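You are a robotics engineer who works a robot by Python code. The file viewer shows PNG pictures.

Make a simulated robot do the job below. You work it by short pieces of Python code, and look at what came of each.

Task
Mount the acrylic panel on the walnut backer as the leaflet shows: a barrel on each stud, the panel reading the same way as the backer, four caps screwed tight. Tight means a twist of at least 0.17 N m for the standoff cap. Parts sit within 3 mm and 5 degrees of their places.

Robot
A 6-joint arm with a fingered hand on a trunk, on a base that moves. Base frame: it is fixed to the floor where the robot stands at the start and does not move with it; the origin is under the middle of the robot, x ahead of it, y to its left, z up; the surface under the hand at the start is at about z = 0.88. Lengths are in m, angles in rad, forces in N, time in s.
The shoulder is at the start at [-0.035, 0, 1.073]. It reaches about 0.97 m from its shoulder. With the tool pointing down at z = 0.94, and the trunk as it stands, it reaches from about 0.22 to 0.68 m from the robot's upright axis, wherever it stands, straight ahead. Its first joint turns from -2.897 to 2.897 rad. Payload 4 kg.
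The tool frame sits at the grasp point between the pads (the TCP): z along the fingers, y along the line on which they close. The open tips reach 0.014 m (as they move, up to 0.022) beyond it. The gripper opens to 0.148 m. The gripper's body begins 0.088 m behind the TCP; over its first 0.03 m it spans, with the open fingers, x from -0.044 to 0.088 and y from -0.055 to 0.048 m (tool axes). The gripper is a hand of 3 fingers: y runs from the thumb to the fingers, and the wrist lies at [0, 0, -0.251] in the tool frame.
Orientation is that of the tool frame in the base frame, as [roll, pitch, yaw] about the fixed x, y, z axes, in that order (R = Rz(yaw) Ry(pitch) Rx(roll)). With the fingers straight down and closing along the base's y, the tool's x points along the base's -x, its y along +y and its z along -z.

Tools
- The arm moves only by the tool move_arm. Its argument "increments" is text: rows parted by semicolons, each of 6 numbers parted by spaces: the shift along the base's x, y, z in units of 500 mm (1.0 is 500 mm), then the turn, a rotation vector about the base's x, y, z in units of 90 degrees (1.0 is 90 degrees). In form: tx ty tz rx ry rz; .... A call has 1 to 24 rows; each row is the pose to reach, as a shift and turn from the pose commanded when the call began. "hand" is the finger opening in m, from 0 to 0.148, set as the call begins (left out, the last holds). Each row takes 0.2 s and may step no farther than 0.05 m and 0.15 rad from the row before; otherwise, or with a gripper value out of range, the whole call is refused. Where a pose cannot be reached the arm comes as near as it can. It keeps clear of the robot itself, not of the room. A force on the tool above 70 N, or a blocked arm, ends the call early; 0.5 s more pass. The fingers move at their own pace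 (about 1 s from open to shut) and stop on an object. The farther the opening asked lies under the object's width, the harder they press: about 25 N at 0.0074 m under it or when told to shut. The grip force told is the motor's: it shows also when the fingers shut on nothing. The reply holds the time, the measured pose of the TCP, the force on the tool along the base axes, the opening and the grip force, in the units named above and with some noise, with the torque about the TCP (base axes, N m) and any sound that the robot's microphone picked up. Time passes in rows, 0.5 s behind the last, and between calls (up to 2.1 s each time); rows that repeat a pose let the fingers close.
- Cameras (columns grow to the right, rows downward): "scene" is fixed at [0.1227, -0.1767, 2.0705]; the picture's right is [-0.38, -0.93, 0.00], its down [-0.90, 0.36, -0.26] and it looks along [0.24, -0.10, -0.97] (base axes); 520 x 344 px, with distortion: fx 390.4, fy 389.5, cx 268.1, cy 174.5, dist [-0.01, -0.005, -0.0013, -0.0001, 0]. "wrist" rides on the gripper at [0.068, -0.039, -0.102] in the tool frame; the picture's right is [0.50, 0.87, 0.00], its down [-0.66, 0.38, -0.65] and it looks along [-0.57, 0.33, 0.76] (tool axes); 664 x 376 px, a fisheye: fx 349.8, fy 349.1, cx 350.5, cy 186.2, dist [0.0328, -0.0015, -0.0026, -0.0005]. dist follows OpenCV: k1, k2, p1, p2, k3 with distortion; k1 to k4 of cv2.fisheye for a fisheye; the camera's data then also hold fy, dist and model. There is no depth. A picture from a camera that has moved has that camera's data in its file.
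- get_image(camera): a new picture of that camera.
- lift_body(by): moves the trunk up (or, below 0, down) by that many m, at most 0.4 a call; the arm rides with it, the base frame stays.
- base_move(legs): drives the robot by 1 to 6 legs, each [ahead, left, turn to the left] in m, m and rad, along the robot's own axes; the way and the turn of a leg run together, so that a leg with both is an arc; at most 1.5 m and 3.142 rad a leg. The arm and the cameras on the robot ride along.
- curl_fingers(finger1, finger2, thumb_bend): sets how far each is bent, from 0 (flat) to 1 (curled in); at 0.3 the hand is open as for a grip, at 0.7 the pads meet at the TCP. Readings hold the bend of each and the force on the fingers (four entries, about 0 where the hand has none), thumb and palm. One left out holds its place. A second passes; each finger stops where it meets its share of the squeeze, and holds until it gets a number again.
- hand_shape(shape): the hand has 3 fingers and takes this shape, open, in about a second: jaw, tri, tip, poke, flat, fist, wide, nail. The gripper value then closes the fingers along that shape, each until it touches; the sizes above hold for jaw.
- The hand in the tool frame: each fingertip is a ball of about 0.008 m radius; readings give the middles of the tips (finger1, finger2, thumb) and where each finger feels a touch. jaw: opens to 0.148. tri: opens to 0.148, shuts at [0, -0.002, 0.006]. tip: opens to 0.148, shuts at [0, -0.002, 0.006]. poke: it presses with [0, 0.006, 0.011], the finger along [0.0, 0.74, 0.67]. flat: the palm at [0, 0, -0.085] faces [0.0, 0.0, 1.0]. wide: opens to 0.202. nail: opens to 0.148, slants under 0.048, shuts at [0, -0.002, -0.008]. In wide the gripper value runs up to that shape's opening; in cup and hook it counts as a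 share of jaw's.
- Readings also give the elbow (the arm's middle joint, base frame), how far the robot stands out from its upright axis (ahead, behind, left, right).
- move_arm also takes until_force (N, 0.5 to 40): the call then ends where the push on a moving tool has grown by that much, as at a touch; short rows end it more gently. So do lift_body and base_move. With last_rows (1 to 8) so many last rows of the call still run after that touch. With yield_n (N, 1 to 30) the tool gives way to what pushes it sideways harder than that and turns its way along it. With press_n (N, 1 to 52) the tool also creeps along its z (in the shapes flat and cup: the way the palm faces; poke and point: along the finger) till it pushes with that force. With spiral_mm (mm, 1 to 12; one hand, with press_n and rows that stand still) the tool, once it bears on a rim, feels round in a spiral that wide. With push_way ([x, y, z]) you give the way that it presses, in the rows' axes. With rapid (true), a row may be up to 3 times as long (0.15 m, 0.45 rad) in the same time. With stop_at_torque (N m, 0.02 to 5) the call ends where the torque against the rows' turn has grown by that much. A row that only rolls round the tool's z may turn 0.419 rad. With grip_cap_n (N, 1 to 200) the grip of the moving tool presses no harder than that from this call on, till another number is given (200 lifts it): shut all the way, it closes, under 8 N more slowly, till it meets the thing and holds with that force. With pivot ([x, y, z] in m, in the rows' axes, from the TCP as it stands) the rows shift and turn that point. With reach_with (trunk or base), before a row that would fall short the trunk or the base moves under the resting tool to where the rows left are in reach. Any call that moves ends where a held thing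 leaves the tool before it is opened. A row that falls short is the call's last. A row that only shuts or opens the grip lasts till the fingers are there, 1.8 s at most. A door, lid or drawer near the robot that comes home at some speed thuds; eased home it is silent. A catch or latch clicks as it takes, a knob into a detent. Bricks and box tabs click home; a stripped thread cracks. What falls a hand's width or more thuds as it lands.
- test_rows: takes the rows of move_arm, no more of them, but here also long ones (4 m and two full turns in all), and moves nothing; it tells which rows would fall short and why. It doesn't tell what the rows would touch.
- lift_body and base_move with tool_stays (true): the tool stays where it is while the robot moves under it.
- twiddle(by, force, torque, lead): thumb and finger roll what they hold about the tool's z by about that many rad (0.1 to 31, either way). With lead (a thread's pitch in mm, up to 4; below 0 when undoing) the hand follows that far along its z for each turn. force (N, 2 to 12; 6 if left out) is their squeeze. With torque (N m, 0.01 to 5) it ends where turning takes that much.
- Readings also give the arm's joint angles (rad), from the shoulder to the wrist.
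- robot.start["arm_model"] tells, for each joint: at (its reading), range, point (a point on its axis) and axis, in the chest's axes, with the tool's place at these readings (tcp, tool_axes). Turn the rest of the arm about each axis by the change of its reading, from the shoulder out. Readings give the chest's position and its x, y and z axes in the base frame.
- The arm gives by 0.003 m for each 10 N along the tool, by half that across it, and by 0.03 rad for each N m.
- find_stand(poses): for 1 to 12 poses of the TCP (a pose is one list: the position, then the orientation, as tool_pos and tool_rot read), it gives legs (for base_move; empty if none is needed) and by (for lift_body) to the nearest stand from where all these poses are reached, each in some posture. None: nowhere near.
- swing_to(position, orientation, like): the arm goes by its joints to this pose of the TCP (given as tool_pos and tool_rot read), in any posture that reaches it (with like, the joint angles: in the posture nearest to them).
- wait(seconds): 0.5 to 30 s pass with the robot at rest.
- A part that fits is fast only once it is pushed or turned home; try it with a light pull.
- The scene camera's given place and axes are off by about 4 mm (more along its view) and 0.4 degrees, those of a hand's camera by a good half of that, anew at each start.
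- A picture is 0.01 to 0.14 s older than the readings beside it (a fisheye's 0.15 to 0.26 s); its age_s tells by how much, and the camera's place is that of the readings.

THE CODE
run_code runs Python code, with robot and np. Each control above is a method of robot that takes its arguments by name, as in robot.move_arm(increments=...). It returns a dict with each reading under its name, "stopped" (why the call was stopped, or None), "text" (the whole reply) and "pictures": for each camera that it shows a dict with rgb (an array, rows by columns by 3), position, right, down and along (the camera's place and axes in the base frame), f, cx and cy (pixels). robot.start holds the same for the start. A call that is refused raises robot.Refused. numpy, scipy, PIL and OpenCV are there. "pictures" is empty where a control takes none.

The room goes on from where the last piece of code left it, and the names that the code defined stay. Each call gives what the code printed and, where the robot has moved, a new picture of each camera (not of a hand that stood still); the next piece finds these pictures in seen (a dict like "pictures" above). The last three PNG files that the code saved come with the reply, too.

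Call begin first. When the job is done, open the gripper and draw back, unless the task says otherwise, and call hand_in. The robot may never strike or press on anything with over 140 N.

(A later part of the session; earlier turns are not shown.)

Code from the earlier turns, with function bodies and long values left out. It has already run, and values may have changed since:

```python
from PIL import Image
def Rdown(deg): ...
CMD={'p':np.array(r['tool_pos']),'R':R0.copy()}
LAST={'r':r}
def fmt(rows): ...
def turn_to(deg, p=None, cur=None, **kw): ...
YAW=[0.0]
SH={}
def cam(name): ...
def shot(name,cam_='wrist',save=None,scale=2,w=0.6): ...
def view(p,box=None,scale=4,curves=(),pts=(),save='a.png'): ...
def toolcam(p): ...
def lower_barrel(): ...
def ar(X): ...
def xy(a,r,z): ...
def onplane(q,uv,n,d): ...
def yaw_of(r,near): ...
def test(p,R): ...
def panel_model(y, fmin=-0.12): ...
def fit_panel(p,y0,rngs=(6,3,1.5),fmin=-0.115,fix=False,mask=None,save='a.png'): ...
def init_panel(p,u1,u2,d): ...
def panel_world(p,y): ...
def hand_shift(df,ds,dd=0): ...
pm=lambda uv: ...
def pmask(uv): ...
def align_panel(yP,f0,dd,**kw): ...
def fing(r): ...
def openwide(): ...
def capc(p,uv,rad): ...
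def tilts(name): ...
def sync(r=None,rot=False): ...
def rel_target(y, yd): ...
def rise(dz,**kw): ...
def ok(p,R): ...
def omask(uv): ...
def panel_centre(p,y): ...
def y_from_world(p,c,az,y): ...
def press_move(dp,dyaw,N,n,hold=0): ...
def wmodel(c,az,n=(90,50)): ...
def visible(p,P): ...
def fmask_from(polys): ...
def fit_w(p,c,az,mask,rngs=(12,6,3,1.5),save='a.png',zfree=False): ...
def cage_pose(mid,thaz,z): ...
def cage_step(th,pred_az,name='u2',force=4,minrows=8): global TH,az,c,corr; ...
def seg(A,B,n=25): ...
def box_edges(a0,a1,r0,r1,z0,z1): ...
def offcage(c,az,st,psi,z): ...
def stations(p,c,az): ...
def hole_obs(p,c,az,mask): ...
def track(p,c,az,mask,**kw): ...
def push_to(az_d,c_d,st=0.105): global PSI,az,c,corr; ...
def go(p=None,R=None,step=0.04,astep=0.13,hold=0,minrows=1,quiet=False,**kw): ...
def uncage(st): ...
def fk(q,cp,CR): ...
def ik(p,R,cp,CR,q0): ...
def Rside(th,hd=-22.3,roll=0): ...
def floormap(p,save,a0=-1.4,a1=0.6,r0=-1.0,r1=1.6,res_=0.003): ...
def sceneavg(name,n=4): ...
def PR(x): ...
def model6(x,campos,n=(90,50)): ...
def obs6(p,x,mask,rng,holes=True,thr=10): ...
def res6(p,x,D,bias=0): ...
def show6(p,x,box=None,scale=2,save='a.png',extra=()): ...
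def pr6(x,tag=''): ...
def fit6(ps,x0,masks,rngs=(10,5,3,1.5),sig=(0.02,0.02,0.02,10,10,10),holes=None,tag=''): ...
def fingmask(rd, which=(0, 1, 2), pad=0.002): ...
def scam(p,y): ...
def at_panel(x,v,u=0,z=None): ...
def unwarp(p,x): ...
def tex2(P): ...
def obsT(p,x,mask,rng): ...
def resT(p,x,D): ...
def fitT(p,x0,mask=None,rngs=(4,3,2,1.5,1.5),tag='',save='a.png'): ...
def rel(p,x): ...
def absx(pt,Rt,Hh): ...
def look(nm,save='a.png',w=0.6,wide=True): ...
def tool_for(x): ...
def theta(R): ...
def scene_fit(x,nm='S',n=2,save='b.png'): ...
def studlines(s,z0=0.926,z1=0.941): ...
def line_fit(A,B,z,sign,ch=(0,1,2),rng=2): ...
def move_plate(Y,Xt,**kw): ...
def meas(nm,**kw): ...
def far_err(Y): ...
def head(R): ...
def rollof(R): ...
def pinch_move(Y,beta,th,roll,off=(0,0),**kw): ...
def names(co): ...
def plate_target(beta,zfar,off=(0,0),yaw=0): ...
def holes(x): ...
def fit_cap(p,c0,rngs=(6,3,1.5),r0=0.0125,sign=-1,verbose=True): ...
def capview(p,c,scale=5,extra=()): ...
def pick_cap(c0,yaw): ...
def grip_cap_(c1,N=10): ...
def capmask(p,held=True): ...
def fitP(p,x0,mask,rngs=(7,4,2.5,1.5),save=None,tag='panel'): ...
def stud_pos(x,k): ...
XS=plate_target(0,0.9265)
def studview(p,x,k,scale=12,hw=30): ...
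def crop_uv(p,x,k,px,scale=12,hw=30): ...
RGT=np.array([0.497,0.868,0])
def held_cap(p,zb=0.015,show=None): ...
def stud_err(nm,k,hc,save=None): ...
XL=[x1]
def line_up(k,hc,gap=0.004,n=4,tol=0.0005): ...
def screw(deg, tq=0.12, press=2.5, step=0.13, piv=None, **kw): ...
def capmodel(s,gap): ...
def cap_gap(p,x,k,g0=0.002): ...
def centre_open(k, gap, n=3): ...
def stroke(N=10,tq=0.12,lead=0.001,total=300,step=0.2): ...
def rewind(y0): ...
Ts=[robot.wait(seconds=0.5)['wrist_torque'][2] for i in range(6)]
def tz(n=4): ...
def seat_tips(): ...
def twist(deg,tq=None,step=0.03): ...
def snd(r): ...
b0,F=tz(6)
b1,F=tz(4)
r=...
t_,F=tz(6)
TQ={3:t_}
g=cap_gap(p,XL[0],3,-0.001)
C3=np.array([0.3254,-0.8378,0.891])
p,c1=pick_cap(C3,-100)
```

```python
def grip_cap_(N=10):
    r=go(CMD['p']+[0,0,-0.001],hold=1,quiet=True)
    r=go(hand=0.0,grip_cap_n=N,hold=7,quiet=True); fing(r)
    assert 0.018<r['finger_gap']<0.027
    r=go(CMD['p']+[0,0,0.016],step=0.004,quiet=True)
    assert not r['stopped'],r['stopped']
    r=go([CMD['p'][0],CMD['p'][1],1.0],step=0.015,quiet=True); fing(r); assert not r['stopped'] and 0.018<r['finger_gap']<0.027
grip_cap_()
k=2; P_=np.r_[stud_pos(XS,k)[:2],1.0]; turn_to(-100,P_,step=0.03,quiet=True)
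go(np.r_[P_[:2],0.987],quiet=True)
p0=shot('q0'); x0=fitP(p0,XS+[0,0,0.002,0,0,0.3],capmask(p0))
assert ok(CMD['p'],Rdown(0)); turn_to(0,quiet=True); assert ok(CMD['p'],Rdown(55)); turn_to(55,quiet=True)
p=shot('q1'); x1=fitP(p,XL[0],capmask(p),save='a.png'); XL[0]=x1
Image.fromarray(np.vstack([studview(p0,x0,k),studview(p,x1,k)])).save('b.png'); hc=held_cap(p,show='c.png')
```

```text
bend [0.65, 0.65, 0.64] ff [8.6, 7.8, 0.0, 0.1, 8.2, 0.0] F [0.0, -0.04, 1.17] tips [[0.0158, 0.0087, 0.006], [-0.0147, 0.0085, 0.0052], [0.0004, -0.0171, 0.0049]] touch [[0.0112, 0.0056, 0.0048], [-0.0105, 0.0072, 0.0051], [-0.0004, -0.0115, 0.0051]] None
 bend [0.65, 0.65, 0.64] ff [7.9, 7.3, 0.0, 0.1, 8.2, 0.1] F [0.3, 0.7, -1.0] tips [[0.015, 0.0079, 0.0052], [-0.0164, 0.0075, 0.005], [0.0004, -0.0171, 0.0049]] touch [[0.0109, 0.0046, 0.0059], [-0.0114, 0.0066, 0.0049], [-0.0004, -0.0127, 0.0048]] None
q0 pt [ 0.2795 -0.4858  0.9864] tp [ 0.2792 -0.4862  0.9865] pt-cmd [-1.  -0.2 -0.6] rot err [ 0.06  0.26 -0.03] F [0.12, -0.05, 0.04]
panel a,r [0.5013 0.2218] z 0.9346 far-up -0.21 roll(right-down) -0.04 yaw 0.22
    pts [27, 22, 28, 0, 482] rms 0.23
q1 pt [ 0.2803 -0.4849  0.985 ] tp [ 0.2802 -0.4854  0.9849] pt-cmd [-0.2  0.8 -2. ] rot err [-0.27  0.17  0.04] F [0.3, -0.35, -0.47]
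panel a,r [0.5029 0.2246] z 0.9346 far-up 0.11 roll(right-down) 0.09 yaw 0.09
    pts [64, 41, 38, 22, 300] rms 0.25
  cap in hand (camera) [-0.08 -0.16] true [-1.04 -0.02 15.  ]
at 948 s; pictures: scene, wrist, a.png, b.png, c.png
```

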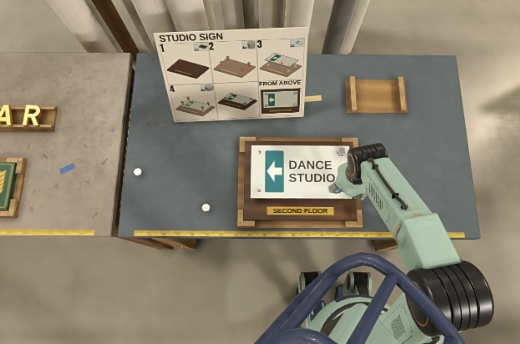

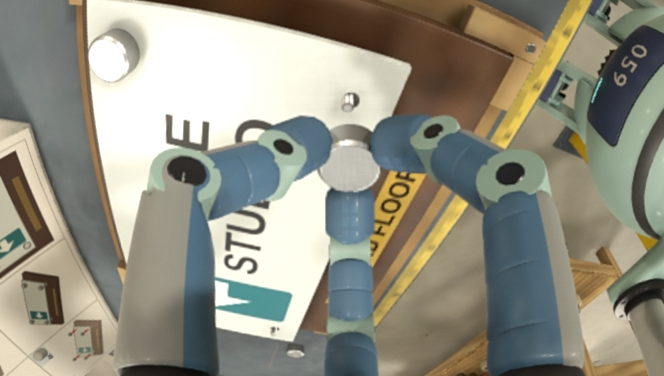

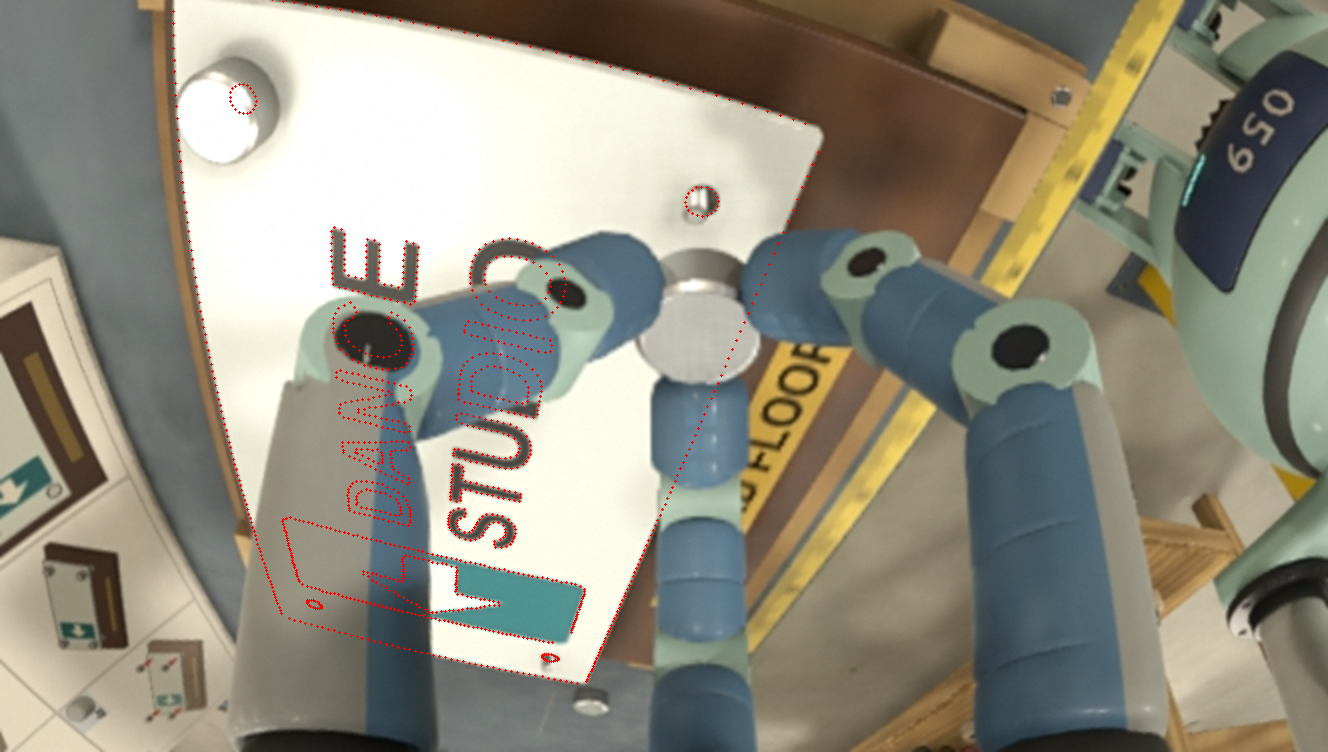

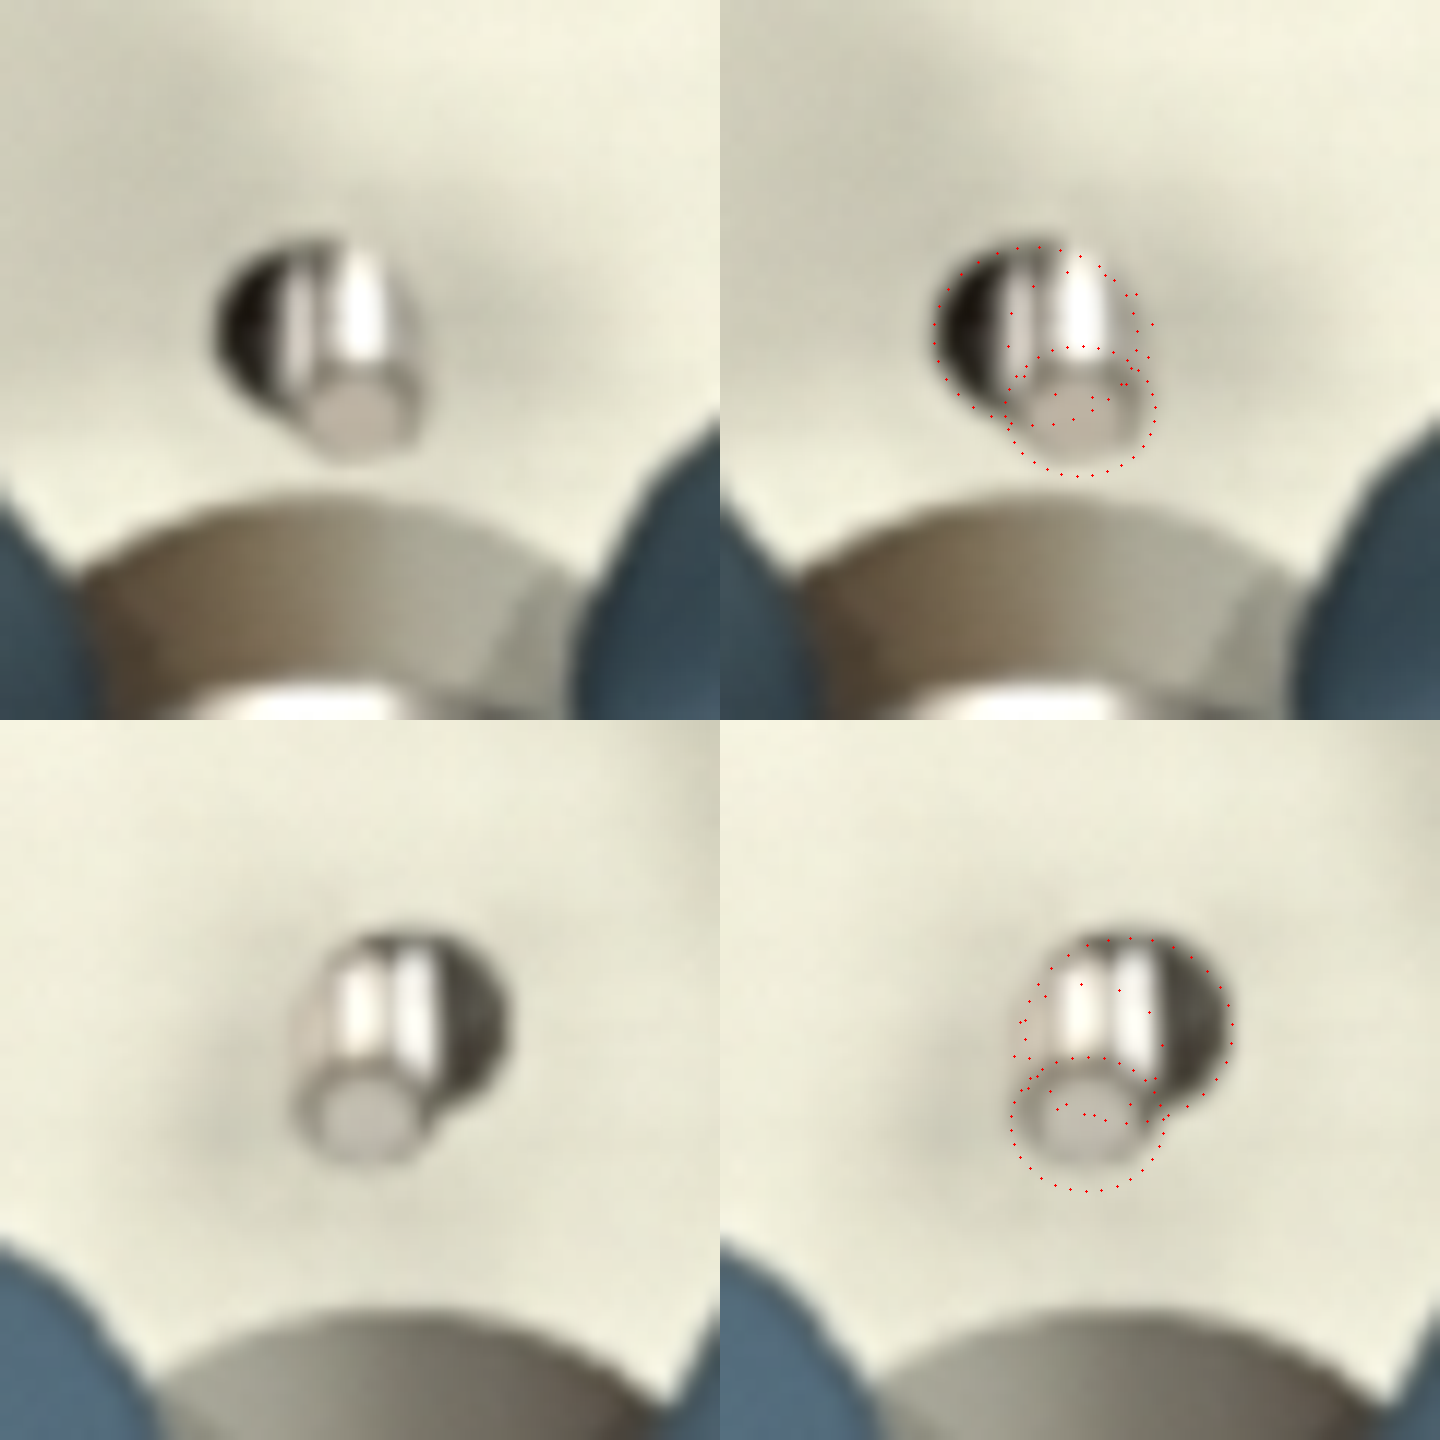

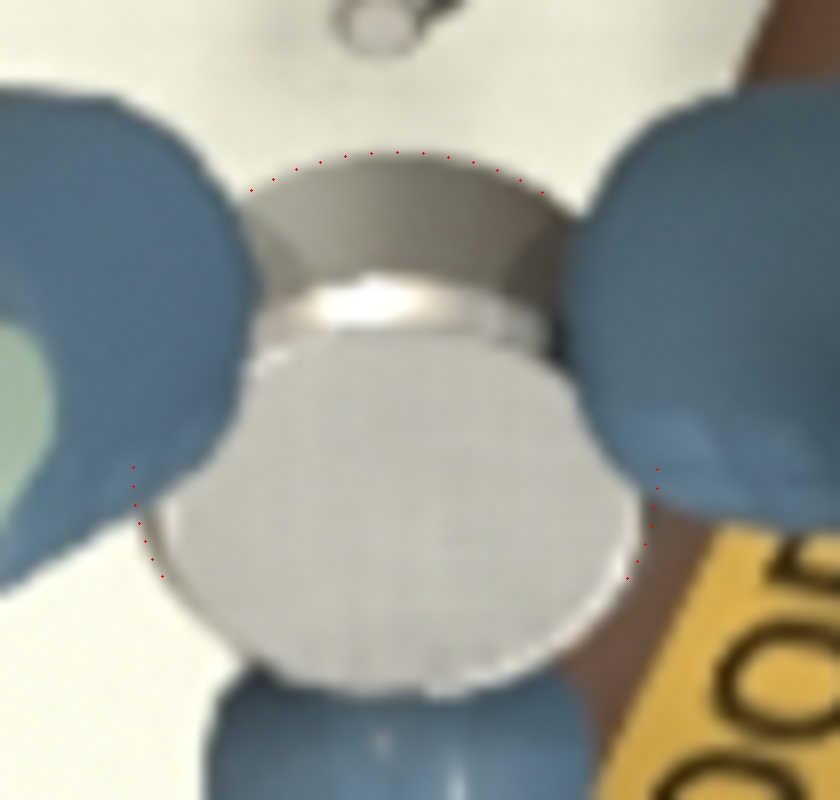

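```python
def put_cap(k,hc):
    e=line_up(k,hc,gap=0.003)
    assert np.linalg.norm(e[:2])<0.0009
    r=go(CMD['p']+[0,0,-0.013],step=0.001,until_force=3)
    e,p=stud_err('d1',k,hc); fing(p['rd'])
    Image.fromarray(np.hstack([view(toolcam(SH[n]),(300,105,405,205),8,save=None) for n in('q1','d1')])).save('c.png')
    return e
e=put_cap(2,hc)
if e[2]>0.0033:
    r=screw(90,press=2,piv=hc)
    if not r['stopped']: r=screw(150,press=None,piv=hc)
    rewind(55); e,p=stud_err('w',2,np.array([0,0,0.015])); g=cap_gap(p,XL[0],2)
    Image.fromarray(np.hstack([view(p,(300,105,405,205),8,save=None),view(p,(300,105,405,205),8,capmodel(stud_pos(XL[0],2),0.0),save=None)])).save('b.png')
```

```text
l pt [ 0.2803 -0.4849  0.985 ] tp [ 0.2802 -0.4854  0.9849] pt-cmd [-0.2  0.8 -2. ] rot err [-0.27  0.17  0.03] F [-0.16, -0.22, -0.55]
panel a,r [0.5028 0.2245] z 0.9345 far-up 0.10 roll(right-down) 0.09 yaw 0.13
    pts [64, 52, 38, 22, 298] rms 0.24
  stud tip - cap bottom [  1.   -2.2 -31.9]
l pt [ 0.2821 -0.4871  0.9573] tp [ 0.2818 -0.4872  0.9578] pt-cmd [ 0.6  0.8 -0.8] rot err [-0.2   0.16 -0.06] F [0.14, 0.39, -0.73]
panel a,r [0.5035 0.2244] z 0.9354 far-up 0.01 roll(right-down) 0.12 yaw 0.04
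    pts [69, 47, 50, 21, 269] rms 0.28
  stud tip - cap bottom [-0.3 -0.  -3.2]
t952 pos [0.2811, -0.4878, 0.9504] yaw 55.0 z [-0.003 -0.004 -1.   ] F [-0.2, -0.2, 0.2] T [-0.01, 0.03, -0.02] gap 0.0229 gf 9.8 q7 -2.714 stop: stopped in row 9: the force on the tool changed by as much as was asked; the commanded pose now lies on the row's line, as far along as the tool got []
d1 pt [ 0.2813 -0.4876  0.9503] tp [ 0.2811 -0.4878  0.9504] pt-cmd [ 0.2  0.2 -0.1] rot err [-0.25  0.16 -0.03] F [-0.24, -0.97, 0.5]
panel a,r [0.5024 0.2251] z 0.9343 far-up 0.01 roll(right-down) 0.09 yaw 0.08
    pts [69, 48, 50, 19, 275] rms 0.27
  stud tip - cap bottom [-0.6  0.2  2.7]
 bend [0.65, 0.65, 0.64] ff [8.7, 8.3, 0.0, 0.0, 7.0, 0.0] F [-0.24, -0.97, 0.5] tips [[0.0151, 0.0097, 0.0046], [-0.0149, 0.0098, 0.0048], [-0.0002, -0.0163, 0.0052]] touch [[0.0113, 0.0073, 0.0052], [-0.0108, 0.0062, 0.0048], [0.0004, -0.0122, 0.0054]] None
at 953 s; pictures: scene, wrist, a.png, c.png
```

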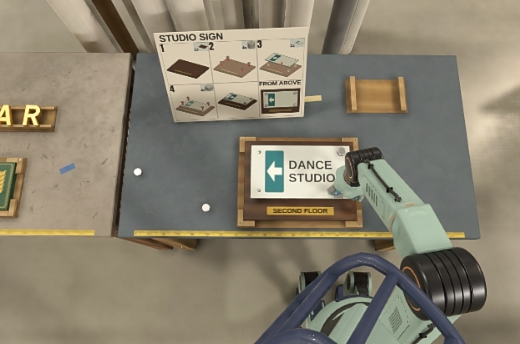

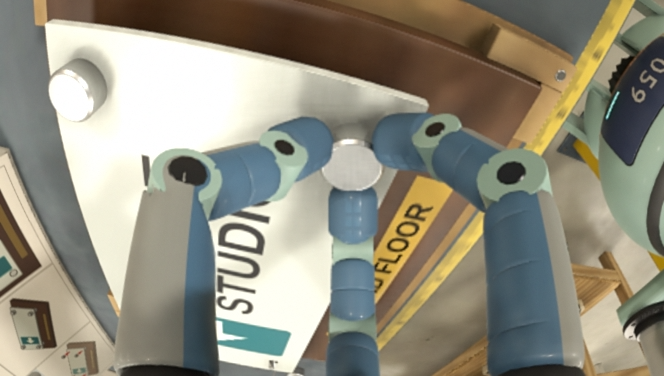

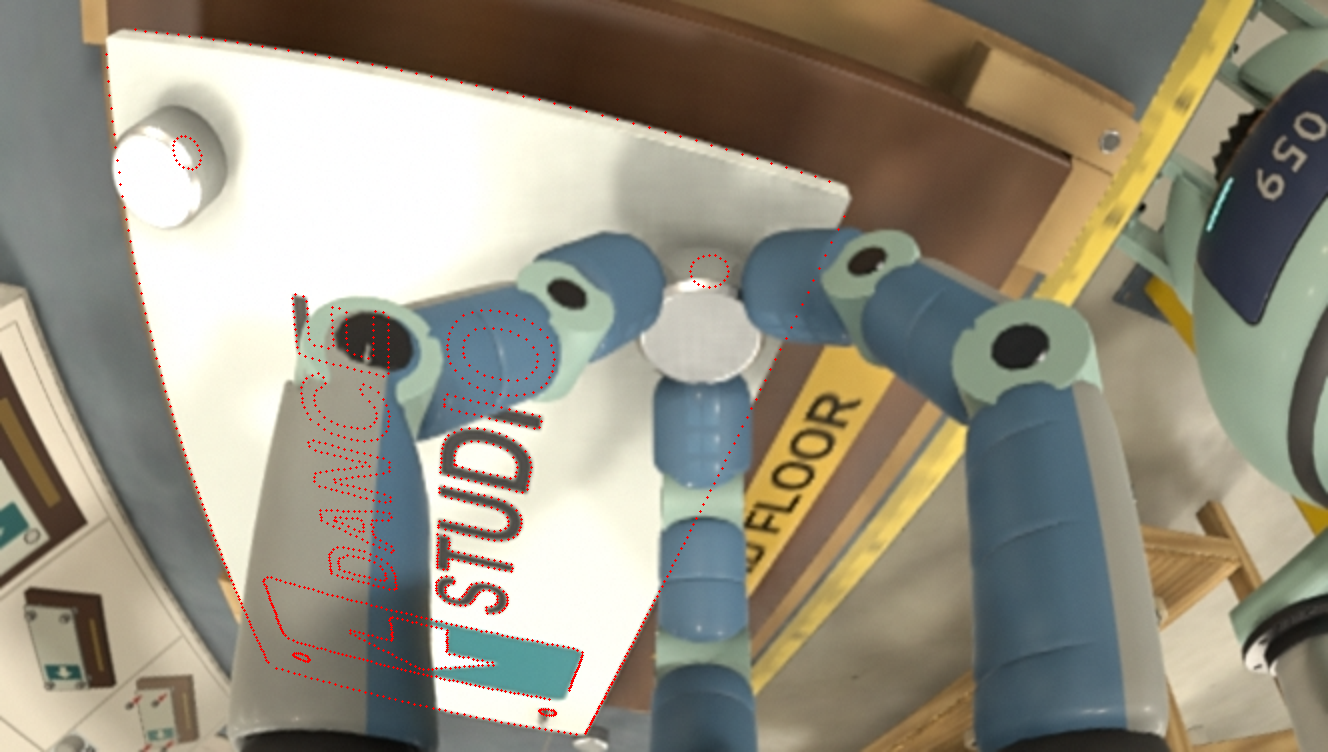

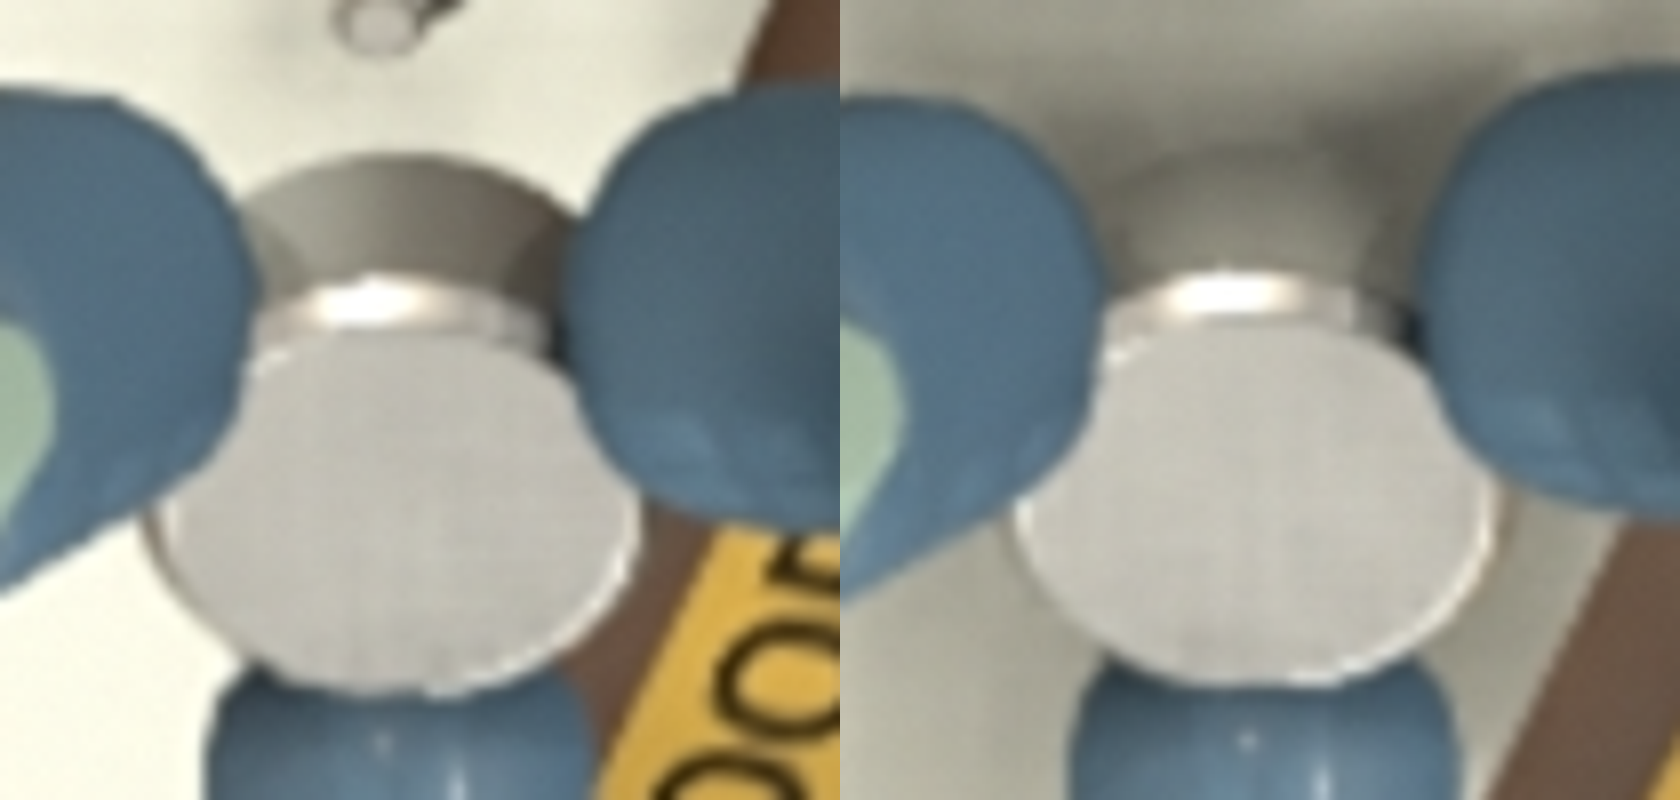

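```python
cap_gap(p,XL[0],2,0.003)
hc1=hc+0.0007*RGT
r=screw(90,press=2,piv=hc1)
if not r['stopped']: r=screw(150,press=None,piv=hc1)
rewind(55); e,p=stud_err('w',2,np.array([0,0,0.015])); g=cap_gap(p,XL[0],2)
Image.fromarray(np.hstack([view(p,(300,105,405,205),8,save=None),view(p,(300,105,405,205),8,capmodel(stud_pos(XL[0],2),0.0),save=None)])).save('b.png')
```

```text
gap 5.65 side 0.96 med 1.33
t956 turned 89.9 yaw -34.9 pos [0.2823, -0.4864, 0.9509] F [-0.59, -1.67, 1.59] T [-0.04, 0.0, 0.02] gap 0.0229 gf 9.8 ff [8.3, 9.3, 0.1, 0.0, 8.2, 0.1] q7 -1.15 None []
t961 turned 150.0 yaw -185.0 pos [0.2826, -0.4863, 0.9506] F [-0.36, -3.06, 0.43] T [-0.02, 0.03, 0.04] gap 0.0223 gf 9.9 ff [8.8, 9.3, 0.0, 0.0, 5.0, 0.0] q7 1.468 None []
w pt [ 0.2825 -0.4857  0.9514] tp [ 0.2822 -0.4859  0.9516] pt-cmd [ 0.8  0.6 -0.5] rot err [-0.14  0.08 -0.13] F [0.0, -0.16, -0.13]
panel a,r [0.5027 0.2244] z 0.9354 far-up 0.02 roll(right-down) 0.10 yaw 0.06
    pts [55, 47, 50, 24, 407] rms 0.26
  stud tip - cap bottom [-0.8 -0.3  2.7]
  gap 2.28 side 0.11 med 0.20
at 967 s; pictures: scene, wrist, b.png
```

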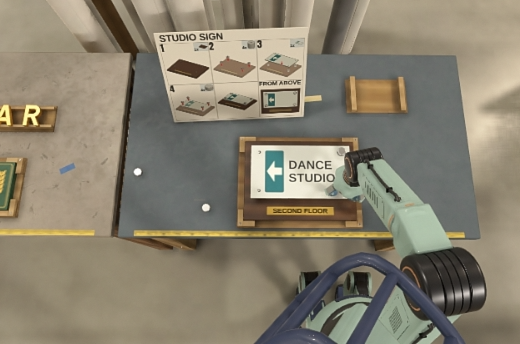

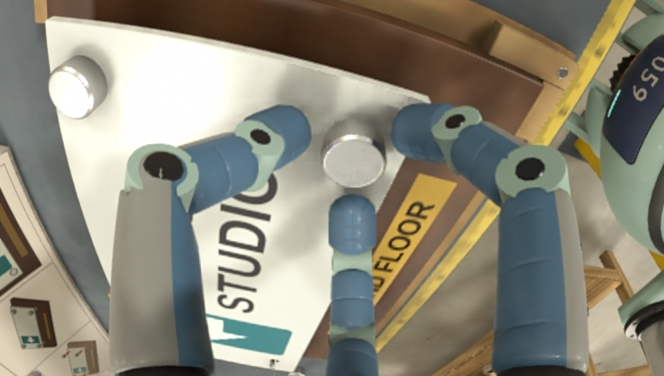

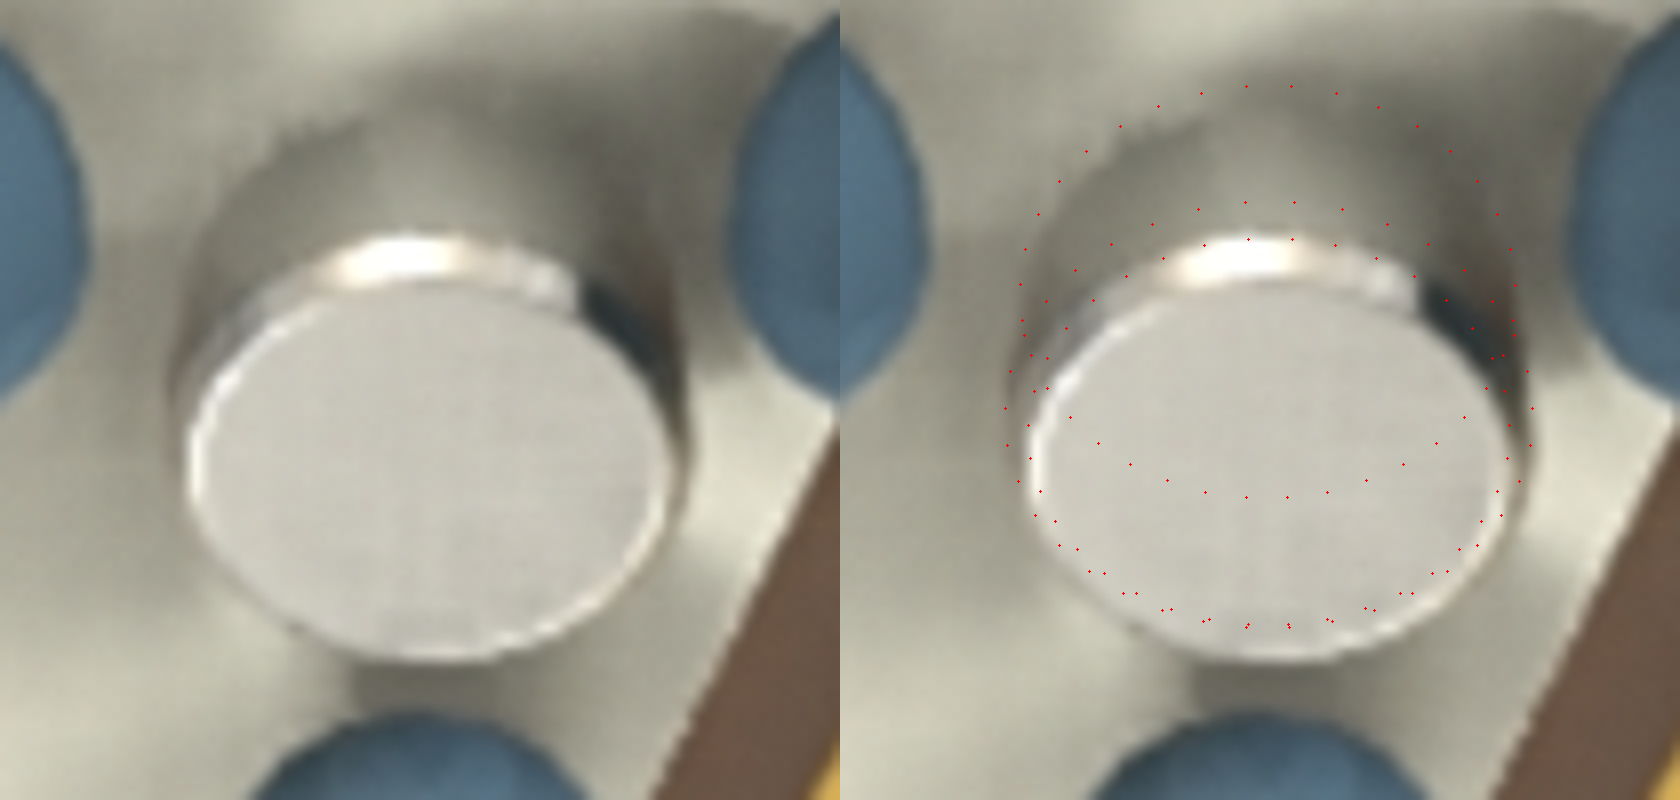

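```python
import io,contextlib
def quiet_(f,*a,**k):
    with contextlib.redirect_stdout(io.StringIO()): return f(*a,**k)
def gap_now(k,g0):
    e,p=quiet_(stud_err,'w',k,np.array([0,0,0.015])); return cap_gap(p,XL[0],k,g0),p
def run_down(k,g,y0):
    for i in range(7):
        last=g<0.0001
        quiet_(centre_open,k,max(0.0010,g-0.0008))
        if stroke(N=40 if last else 12,tq=0.09,step=0.115 if last else 0.2,lead=0.0005 if last else 0.001): return True
        rewind(y0); g2,p=gap_now(k,g-0.0008)
        if g-g2<0.0004: print('did not sink as expected'); return False
        g=g2
    return False
def tighten(k,target=0.22):
    t_,F=tz(4); print('start T %.3f'%t_,F)
    for i in range(12):
        if t_>target or F[2]>7: break
        r=twist(4 if t_<0.17 else 3); t_,F=tz(4); print('yaw %.1f T first %.2f mean %.3f'%(yaw_of(r,YAW[0]),r['wrist_torque'][2],t_),np.round(F,1),'z',r['tool_pos'][2],'gf',r['gripper_force'],r['finger_gap'],snd(r))
    t_,F=tz(6); print('held torque %.3f'%t_,F); fing(LAST['r']); TQ[k]=t_
    return t_
if run_down(2,g,55) and YAW[0]>-215: tighten(2)
```

```text
bend [0.64, 0.66, 0.65] ff [8.7, 8.1, 0.0, 0.0, 9.1, 0.0] F [0.05, -0.21, 0.36] tips [[0.017, 0.0101, 0.0056], [-0.014, 0.0086, 0.0066], [-0.0005, -0.0182, 0.006]] touch [[0.0108, 0.0067, 0.0052], [-0.0088, 0.0065, 0.0049], [-0.0009, -0.0128, 0.006]] None
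t975 turned 150.4 yaw -95.4 pos [0.2832, -0.4873, 0.9473] F [-0.94, -4.01, 0.45] T [0.02, -0.01, -0.02] gf 11.9 q7 -0.089 None []
t978 turned 150.3 yaw -245.3 pos [0.2802, -0.4867, 0.9476] F [-2.44, -2.17, 0.56] T [-0.14, -0.01, 0.05] gf 12.1 q7 2.531 None []
  gap 1.46 side 0.14 med 0.20
 bend [0.65, 0.66, 0.65] ff [10.7, 8.7, 0.0, 0.1, 10.0, 0.0] F [-0.34, -0.61, 0.21] tips [[0.0166, 0.0082, 0.0063], [-0.0138, 0.0074, 0.0045], [0.0004, -0.0182, 0.0058]] touch [[0.0113, 0.0071, 0.0053], [-0.01, 0.0048, 0.0045], [0.0, -0.013, 0.0052]] None
t993 turned 150.1 yaw -95.1 pos [0.282, -0.4855, 0.947] F [0.16, -3.48, 0.43] T [0.03, 0.01, 0.05] gf 11.8 q7 -0.091 None []
t997 turned 150.2 yaw -245.2 pos [0.2799, -0.4862, 0.948] F [-0.9, -2.43, -0.27] T [-0.09, 0.03, 0.09] gf 11.8 q7 2.532 None []
  gap 0.62 side 0.14 med 0.20
 bend [0.64, 0.66, 0.64] ff [9.2, 7.1, 0.0, 0.0, 8.0, 0.0] F [-0.19, -0.32, 0.19] tips [[0.0164, 0.0089, 0.006], [-0.0141, 0.0076, 0.0062], [0.0, -0.0188, 0.006]] touch [[0.0123, 0.0066, 0.0062], [-0.009, 0.0047, 0.004], [0.0011, -0.0139, 0.0062]] None
t1012 turned 150.0 yaw -95.0 pos [0.2829, -0.4855, 0.9481] F [2.57, -4.71, 0.05] T [-0.09, 0.0, 0.05] gf 12.5 q7 -0.087 None []
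t1015 turned 150.3 yaw -245.3 pos [0.2804, -0.4864, 0.9468] F [0.15, -3.57, 0.04] T [-0.05, 0.04, 0.01] gf 11.5 q7 2.524 None []
  gap -0.23 side 0.11 med 0.21
 bend [0.65, 0.66, 0.64] ff [15.6, 15.9, 0.1, 0.1, 16.4, 0.0] F [0.2, 0.87, 0.23] tips [[0.0152, 0.0103, 0.0045], [-0.0143, 0.0077, 0.005], [0.0008, -0.018, 0.0062]] touch [[0.0121, 0.0062, 0.0051], [-0.0093, 0.0052, 0.0049], [0.0001, -0.0134, 0.0049]] None
Traceback (most recent call last):
  File "code129", line 22, in <module>
    if run_down(2,g,55) and YAW[0]>-215: tighten(2)
       ~~~~~~~~^^^^^^^^
  File "code129", line 10, in run_down
    if stroke(N=40 if last else 12,tq=0.09,step=0.115 if last else 0.2,lead=0.0005 if last else 0.001): return True
       ~~~~~~^^^^^^^^^^^^^^^^^^^^^^^^^^^^^^^^^^^^^^^^^^^^^^^^^^^^^^^^^^^^^^^^^^^^^^^^^^^^^^^^^^^^^^^^^
  File "code122", line 19, in stroke
    r=robot.move_arm(increments=fmt(rows+[rows[-1]]*2),stop_at_torque=tq); LAST['r']=r
Refused: the rows must be a list of 1 to 24 entries
at 1026 s; pictures: scene, wrist
```

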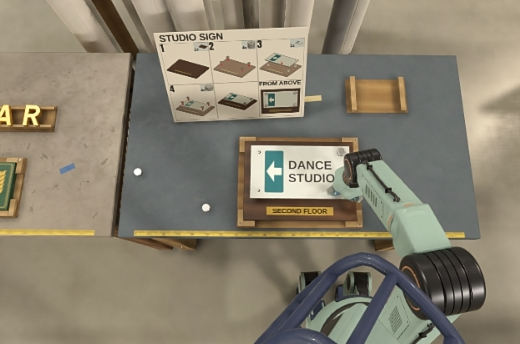

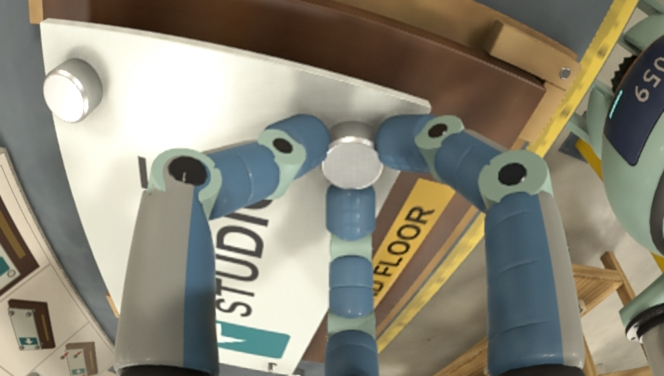

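```python
def run_down(k,g,y0,bias=(0,0)):
    for i in range(7):
        last=g<0.0001
        quiet_(centre_open,k,max(0.0010,g-0.0008))
        if np.any(bias): go(CMD['p']+np.r_[bias,0],quiet=True)
        if stroke(N=40 if last else 12,tq=0.09,step=0.125 if last else 0.2,lead=0.0005 if last else 0.001): return True
        rewind(y0); g2,p=gap_now(k,g-0.0008)
        if g-g2<0.0004: print('did not sink as expected'); return False
        g=g2
    return False
go(hand=0.036,hold=4,quiet=True)
done=run_down(2,-0.00023,55,bias=(0,-0.0007)); print(done,YAW)
if done and YAW[0]>-235: tighten(2)
```

```text
bend [0.65, 0.66, 0.65] ff [15.1, 14.9, 0.1, 0.1, 16.2, 0.0] F [0.6, -0.15, 0.35] tips [[0.0156, 0.0088, 0.0055], [-0.0142, 0.0083, 0.0048], [-0.0002, -0.0162, 0.006]] touch [[0.0114, 0.0077, 0.0057], [-0.0099, 0.0059, 0.0052], [-0.0004, -0.0117, 0.005]] None
t1036 turned 150.2 yaw -95.2 pos [0.2802, -0.4868, 0.9477] F [-0.55, -3.36, 0.11] T [-0.04, 0.02, 0.0] gf 24.9 q7 -0.096 None []
t1040 turned 150.2 yaw -245.2 pos [0.2819, -0.4847, 0.9477] F [-0.65, 2.18, 0.3] T [-0.05, 0.01, 0.02] gf 24.8 q7 2.515 None []
  gap -1.09 side 0.13 med 0.20
 bend [0.67, 0.67, 0.65] ff [20.2, 20.7, 0.1, 0.0, 22.8, 0.0] F [0.98, -0.51, 0.2] tips [[0.0131, 0.0082, 0.0045], [-0.0138, 0.0078, 0.0041], [0.0002, -0.0147, 0.0048]] touch [[0.0113, 0.007, 0.0051], [-0.0115, 0.0074, 0.0049], [-0.0003, -0.012, 0.0052]] None
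t1056 turned 81.2 yaw -26.2 pos [0.2802, -0.4873, 0.9468] F [-0.4, -0.9, 0.4] T [-0.06, -0.06, 0.11] gf 25.3 q7 -1.293 stopped in row 12: the torque grew by the amount asked; the commanded pose is now the measured one []
True [np.float64(-26.160832007373962)]
start T 0.110 [-0.6475 -0.26    0.655 ]
yaw -30.2 T first 0.01 mean -0.100 [4.4 1.3 7.1] z 0.9502 gf 24.8 0.018 []
held torque -0.060 [ 5.62   -0.9667  9.8233]
 bend [0.67, 0.69, 0.66] ff [20.2, 19.5, 0.0, 0.0, 33.5, 0.0] F [6.27, -1.61, 11.6] tips [[0.0094, 0.0156, 0.0053], [-0.0091, 0.0088, 0.0044], [0.0002, -0.0119, 0.0033]] touch [[0.0078, 0.0107, 0.0114], [-0.008, 0.0056, 0.0111], [0.0021, -0.0119, 0.0089]] None
at 1064 s; pictures: scene, wrist
```

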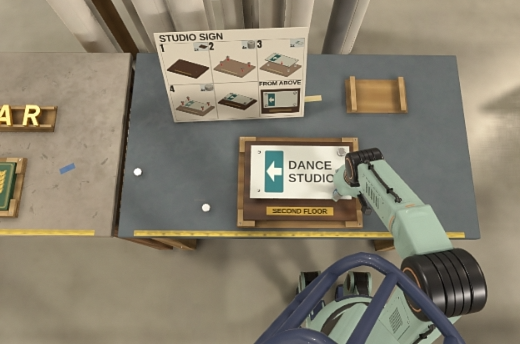

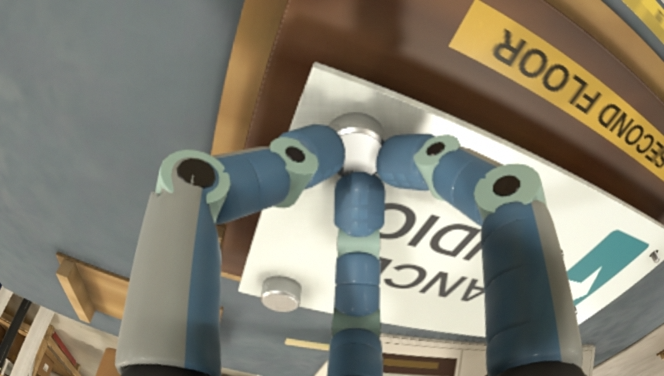

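```python
r=go(CMD['p']+[0,0,0.003],hand=0.036,hold=4); fing(r)
turn_to(55,astep=0.38,quiet=True)
g,p=gap_now(2,-0.001)
Image.fromarray(np.hstack([view(p,(300,105,405,205),8,save=None),view(p,(300,105,405,205),8,capmodel(stud_pos(XL[0],2),0.0),save=None)])).save('b.png')
p=centre_open(2,0.001)
```

```text
t1066 pos [0.2804, -0.4865, 0.9497] yaw -30.4 z [-0.001 -0.    -1.   ] F [1.18, 0.01, 1.43] T [0.0, -0.01, 0.02] gap 0.0367 gf 0.2 q7 -1.225 stop: None []
 bend [0.6, 0.6, 0.6] ff [0.1, 0.0, 0.0, 0.0, 0.0, 0.1] F [1.18, 0.01, 1.43] tips [[0.0224, 0.0129, 0.0065], [-0.0229, 0.0121, 0.0063], [-0.0004, -0.0266, 0.0057]] touch None None
  gap -1.27 side 0.18 med 0.21
w pt [ 0.2787 -0.4858  0.9509] tp [ 0.2792 -0.4852  0.9517] pt-cmd [-1.5  1.5  1.1] rot err [-0.02 -0.4  -0.05] F [-0.14, 0.01, 0.12]
panel a,r [0.502  0.2238] z 0.9350 far-up 0.13 roll(right-down) 0.06 yaw -0.22
    pts [56, 46, 50, 23, 403] rms 0.26
  stud tip - cap bottom [2.  1.1 2.7]
w pt [ 0.2811 -0.4853  0.9486] tp [ 0.281  -0.485   0.9497] pt-cmd [-0.7  1.1  1. ] rot err [ 0.   -0.35  0.  ] F [0.15, -0.18, -0.45]
panel a,r [0.5023 0.2239] z 0.9347 far-up 0.10 roll(right-down) 0.08 yaw -0.16
    pts [56, 48, 50, 23, 407] rms 0.26
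  stud tip - cap bottom [0.  0.2 4.7]
at 1069 s; pictures: scene, wrist, b.png
```

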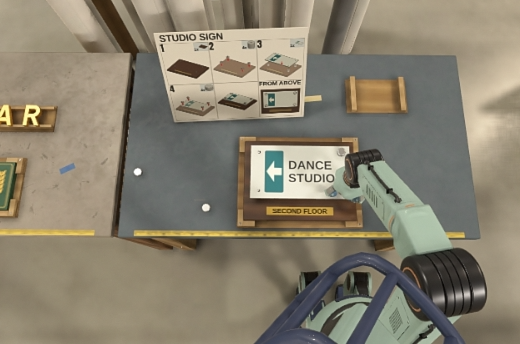

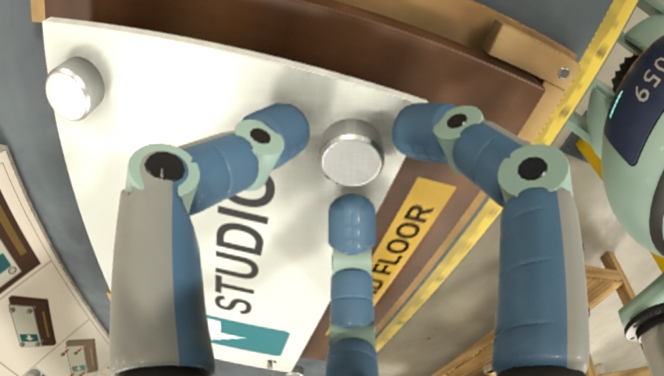

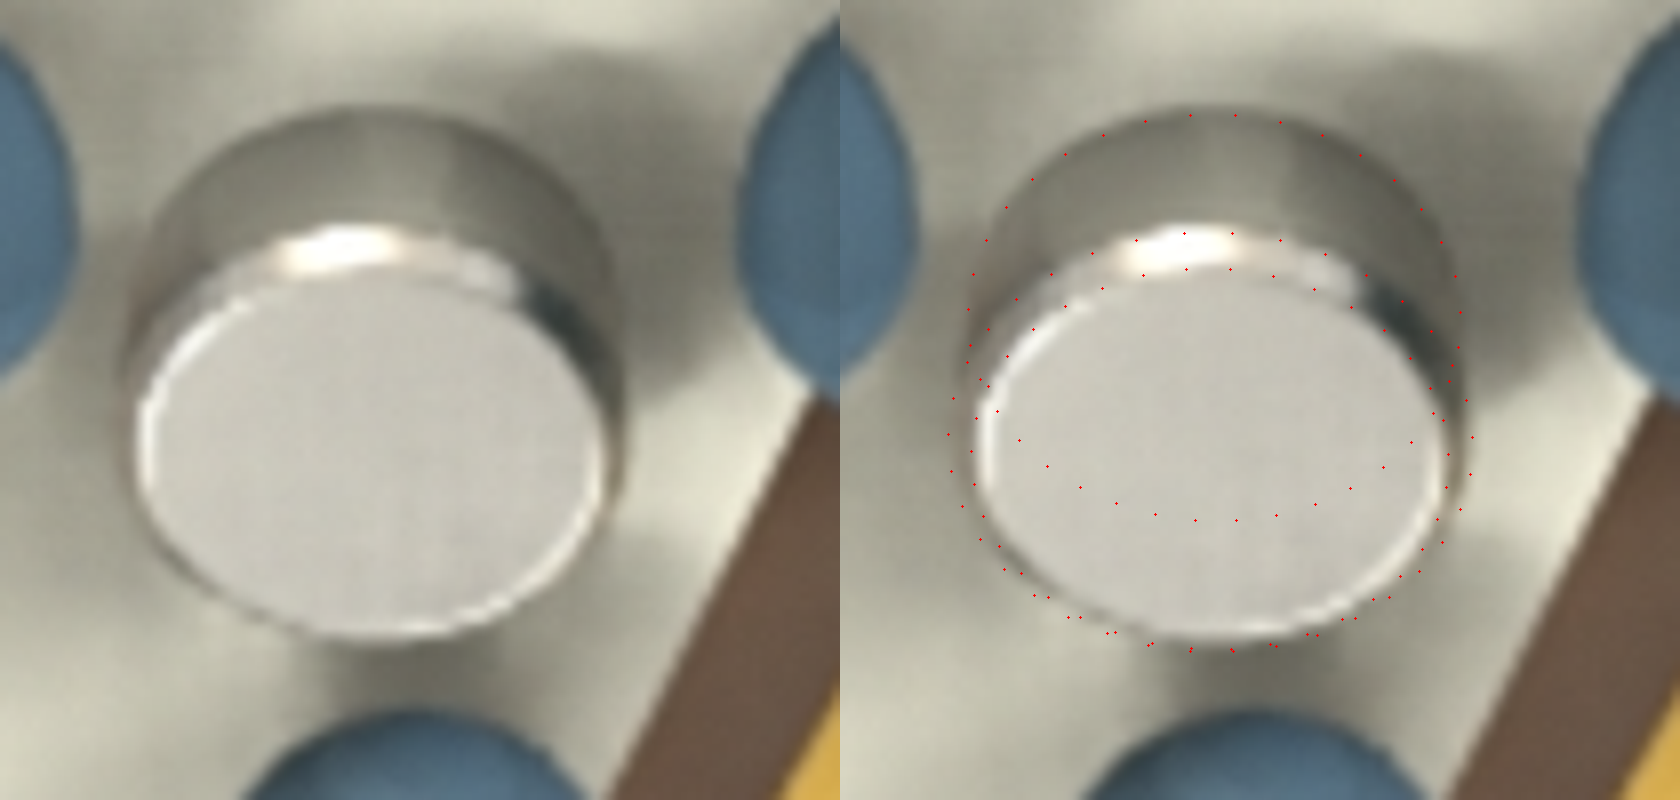

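```python
def low_grip(k):
    for i in range(4):
        e,p=quiet_(stud_err,'w',k,np.array([0,0,0.015])); ff=p['rd']['finger forces']; print('  e',np.round(e*1000,1),ff,p['rd']['mean force'])
        touch=max(ff)>0.35
        if (touch or e[2]>0.0066) and np.linalg.norm(e[:2])<0.001 or i==3: break
        go(CMD['p']+np.r_[e[:2]*0.7,0 if touch else max(-0.002,e[2]-0.0071)],minrows=2,quiet=True)
    r=go(hand=0.0,grip_cap_n=40,hold=8,quiet=True); fing(r)
def tighten(k,target=0.215):
    t_,F=tz(4); print('start T %.3f'%t_,F)
    for i in range(14):
        if t_>target or F[2]>6: break
        r=twist(3,step=0.015); t_,F=tz(4); print('yaw %.1f T first %.2f mean %.3f'%(yaw_of(r,YAW[0]),r['wrist_torque'][2],t_),np.round(F,1),'z',r['tool_pos'][2],'gf',r['gripper_force'],r['finger_gap'],[t and t[2] for t in (LAST['r'].get('touch') or [])],snd(r))
    t_,F=tz(6); print('held torque %.3f'%t_,F); fing(LAST['r']); TQ[k]=t_
    return t_
low_grip(2); tighten(2)
```

```text
e [0.  0.2 4.7] [0.0, 0.1, 0.0, 0.1, 0.1, 0.1] [-0.18, -0.17, 0.19]
  e [0.1 0.2 5.9] [0.0, 0.0, 0.1, 0.1, 0.0, 0.1] [-0.31, -0.48, 2.89]
  e [-0.9 -0.1  6. ] [0.3, 0.4, 0.1, 0.1, 0.3, 0.0] [-0.94, -0.67, 6.18]
 bend [0.65, 0.69, 0.67] ff [25.0, 22.7, 0.0, 0.0, 25.7, 0.1] F [1.93, 1.2, 7.63] tips [[0.0136, 0.0098, 0.0061], [-0.011, 0.0041, 0.0039], [0.0, -0.0133, 0.007]] touch [[0.0138, 0.0087, 0.0099], [-0.0087, 0.0051, 0.0109], [0.0006, -0.0116, 0.0059]] None
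start T 0.007 [4.4575 3.33   7.86  ]
held torque -0.027 [4.9267 3.1983 7.7517]
 bend [0.65, 0.69, 0.67] ff [26.7, 22.5, 0.0, 0.0, 24.7, 0.1] F [5.25, 3.63, 7.7] tips [[0.0136, 0.0098, 0.0061], [-0.0107, 0.0042, 0.0043], [-0.0001, -0.0123, 0.0061]] touch [[0.0138, 0.0077, 0.0104], [-0.0073, 0.0064, 0.0101], [0.0004, -0.0117, 0.0056]] None
at 1080 s; pictures: scene, wrist
```

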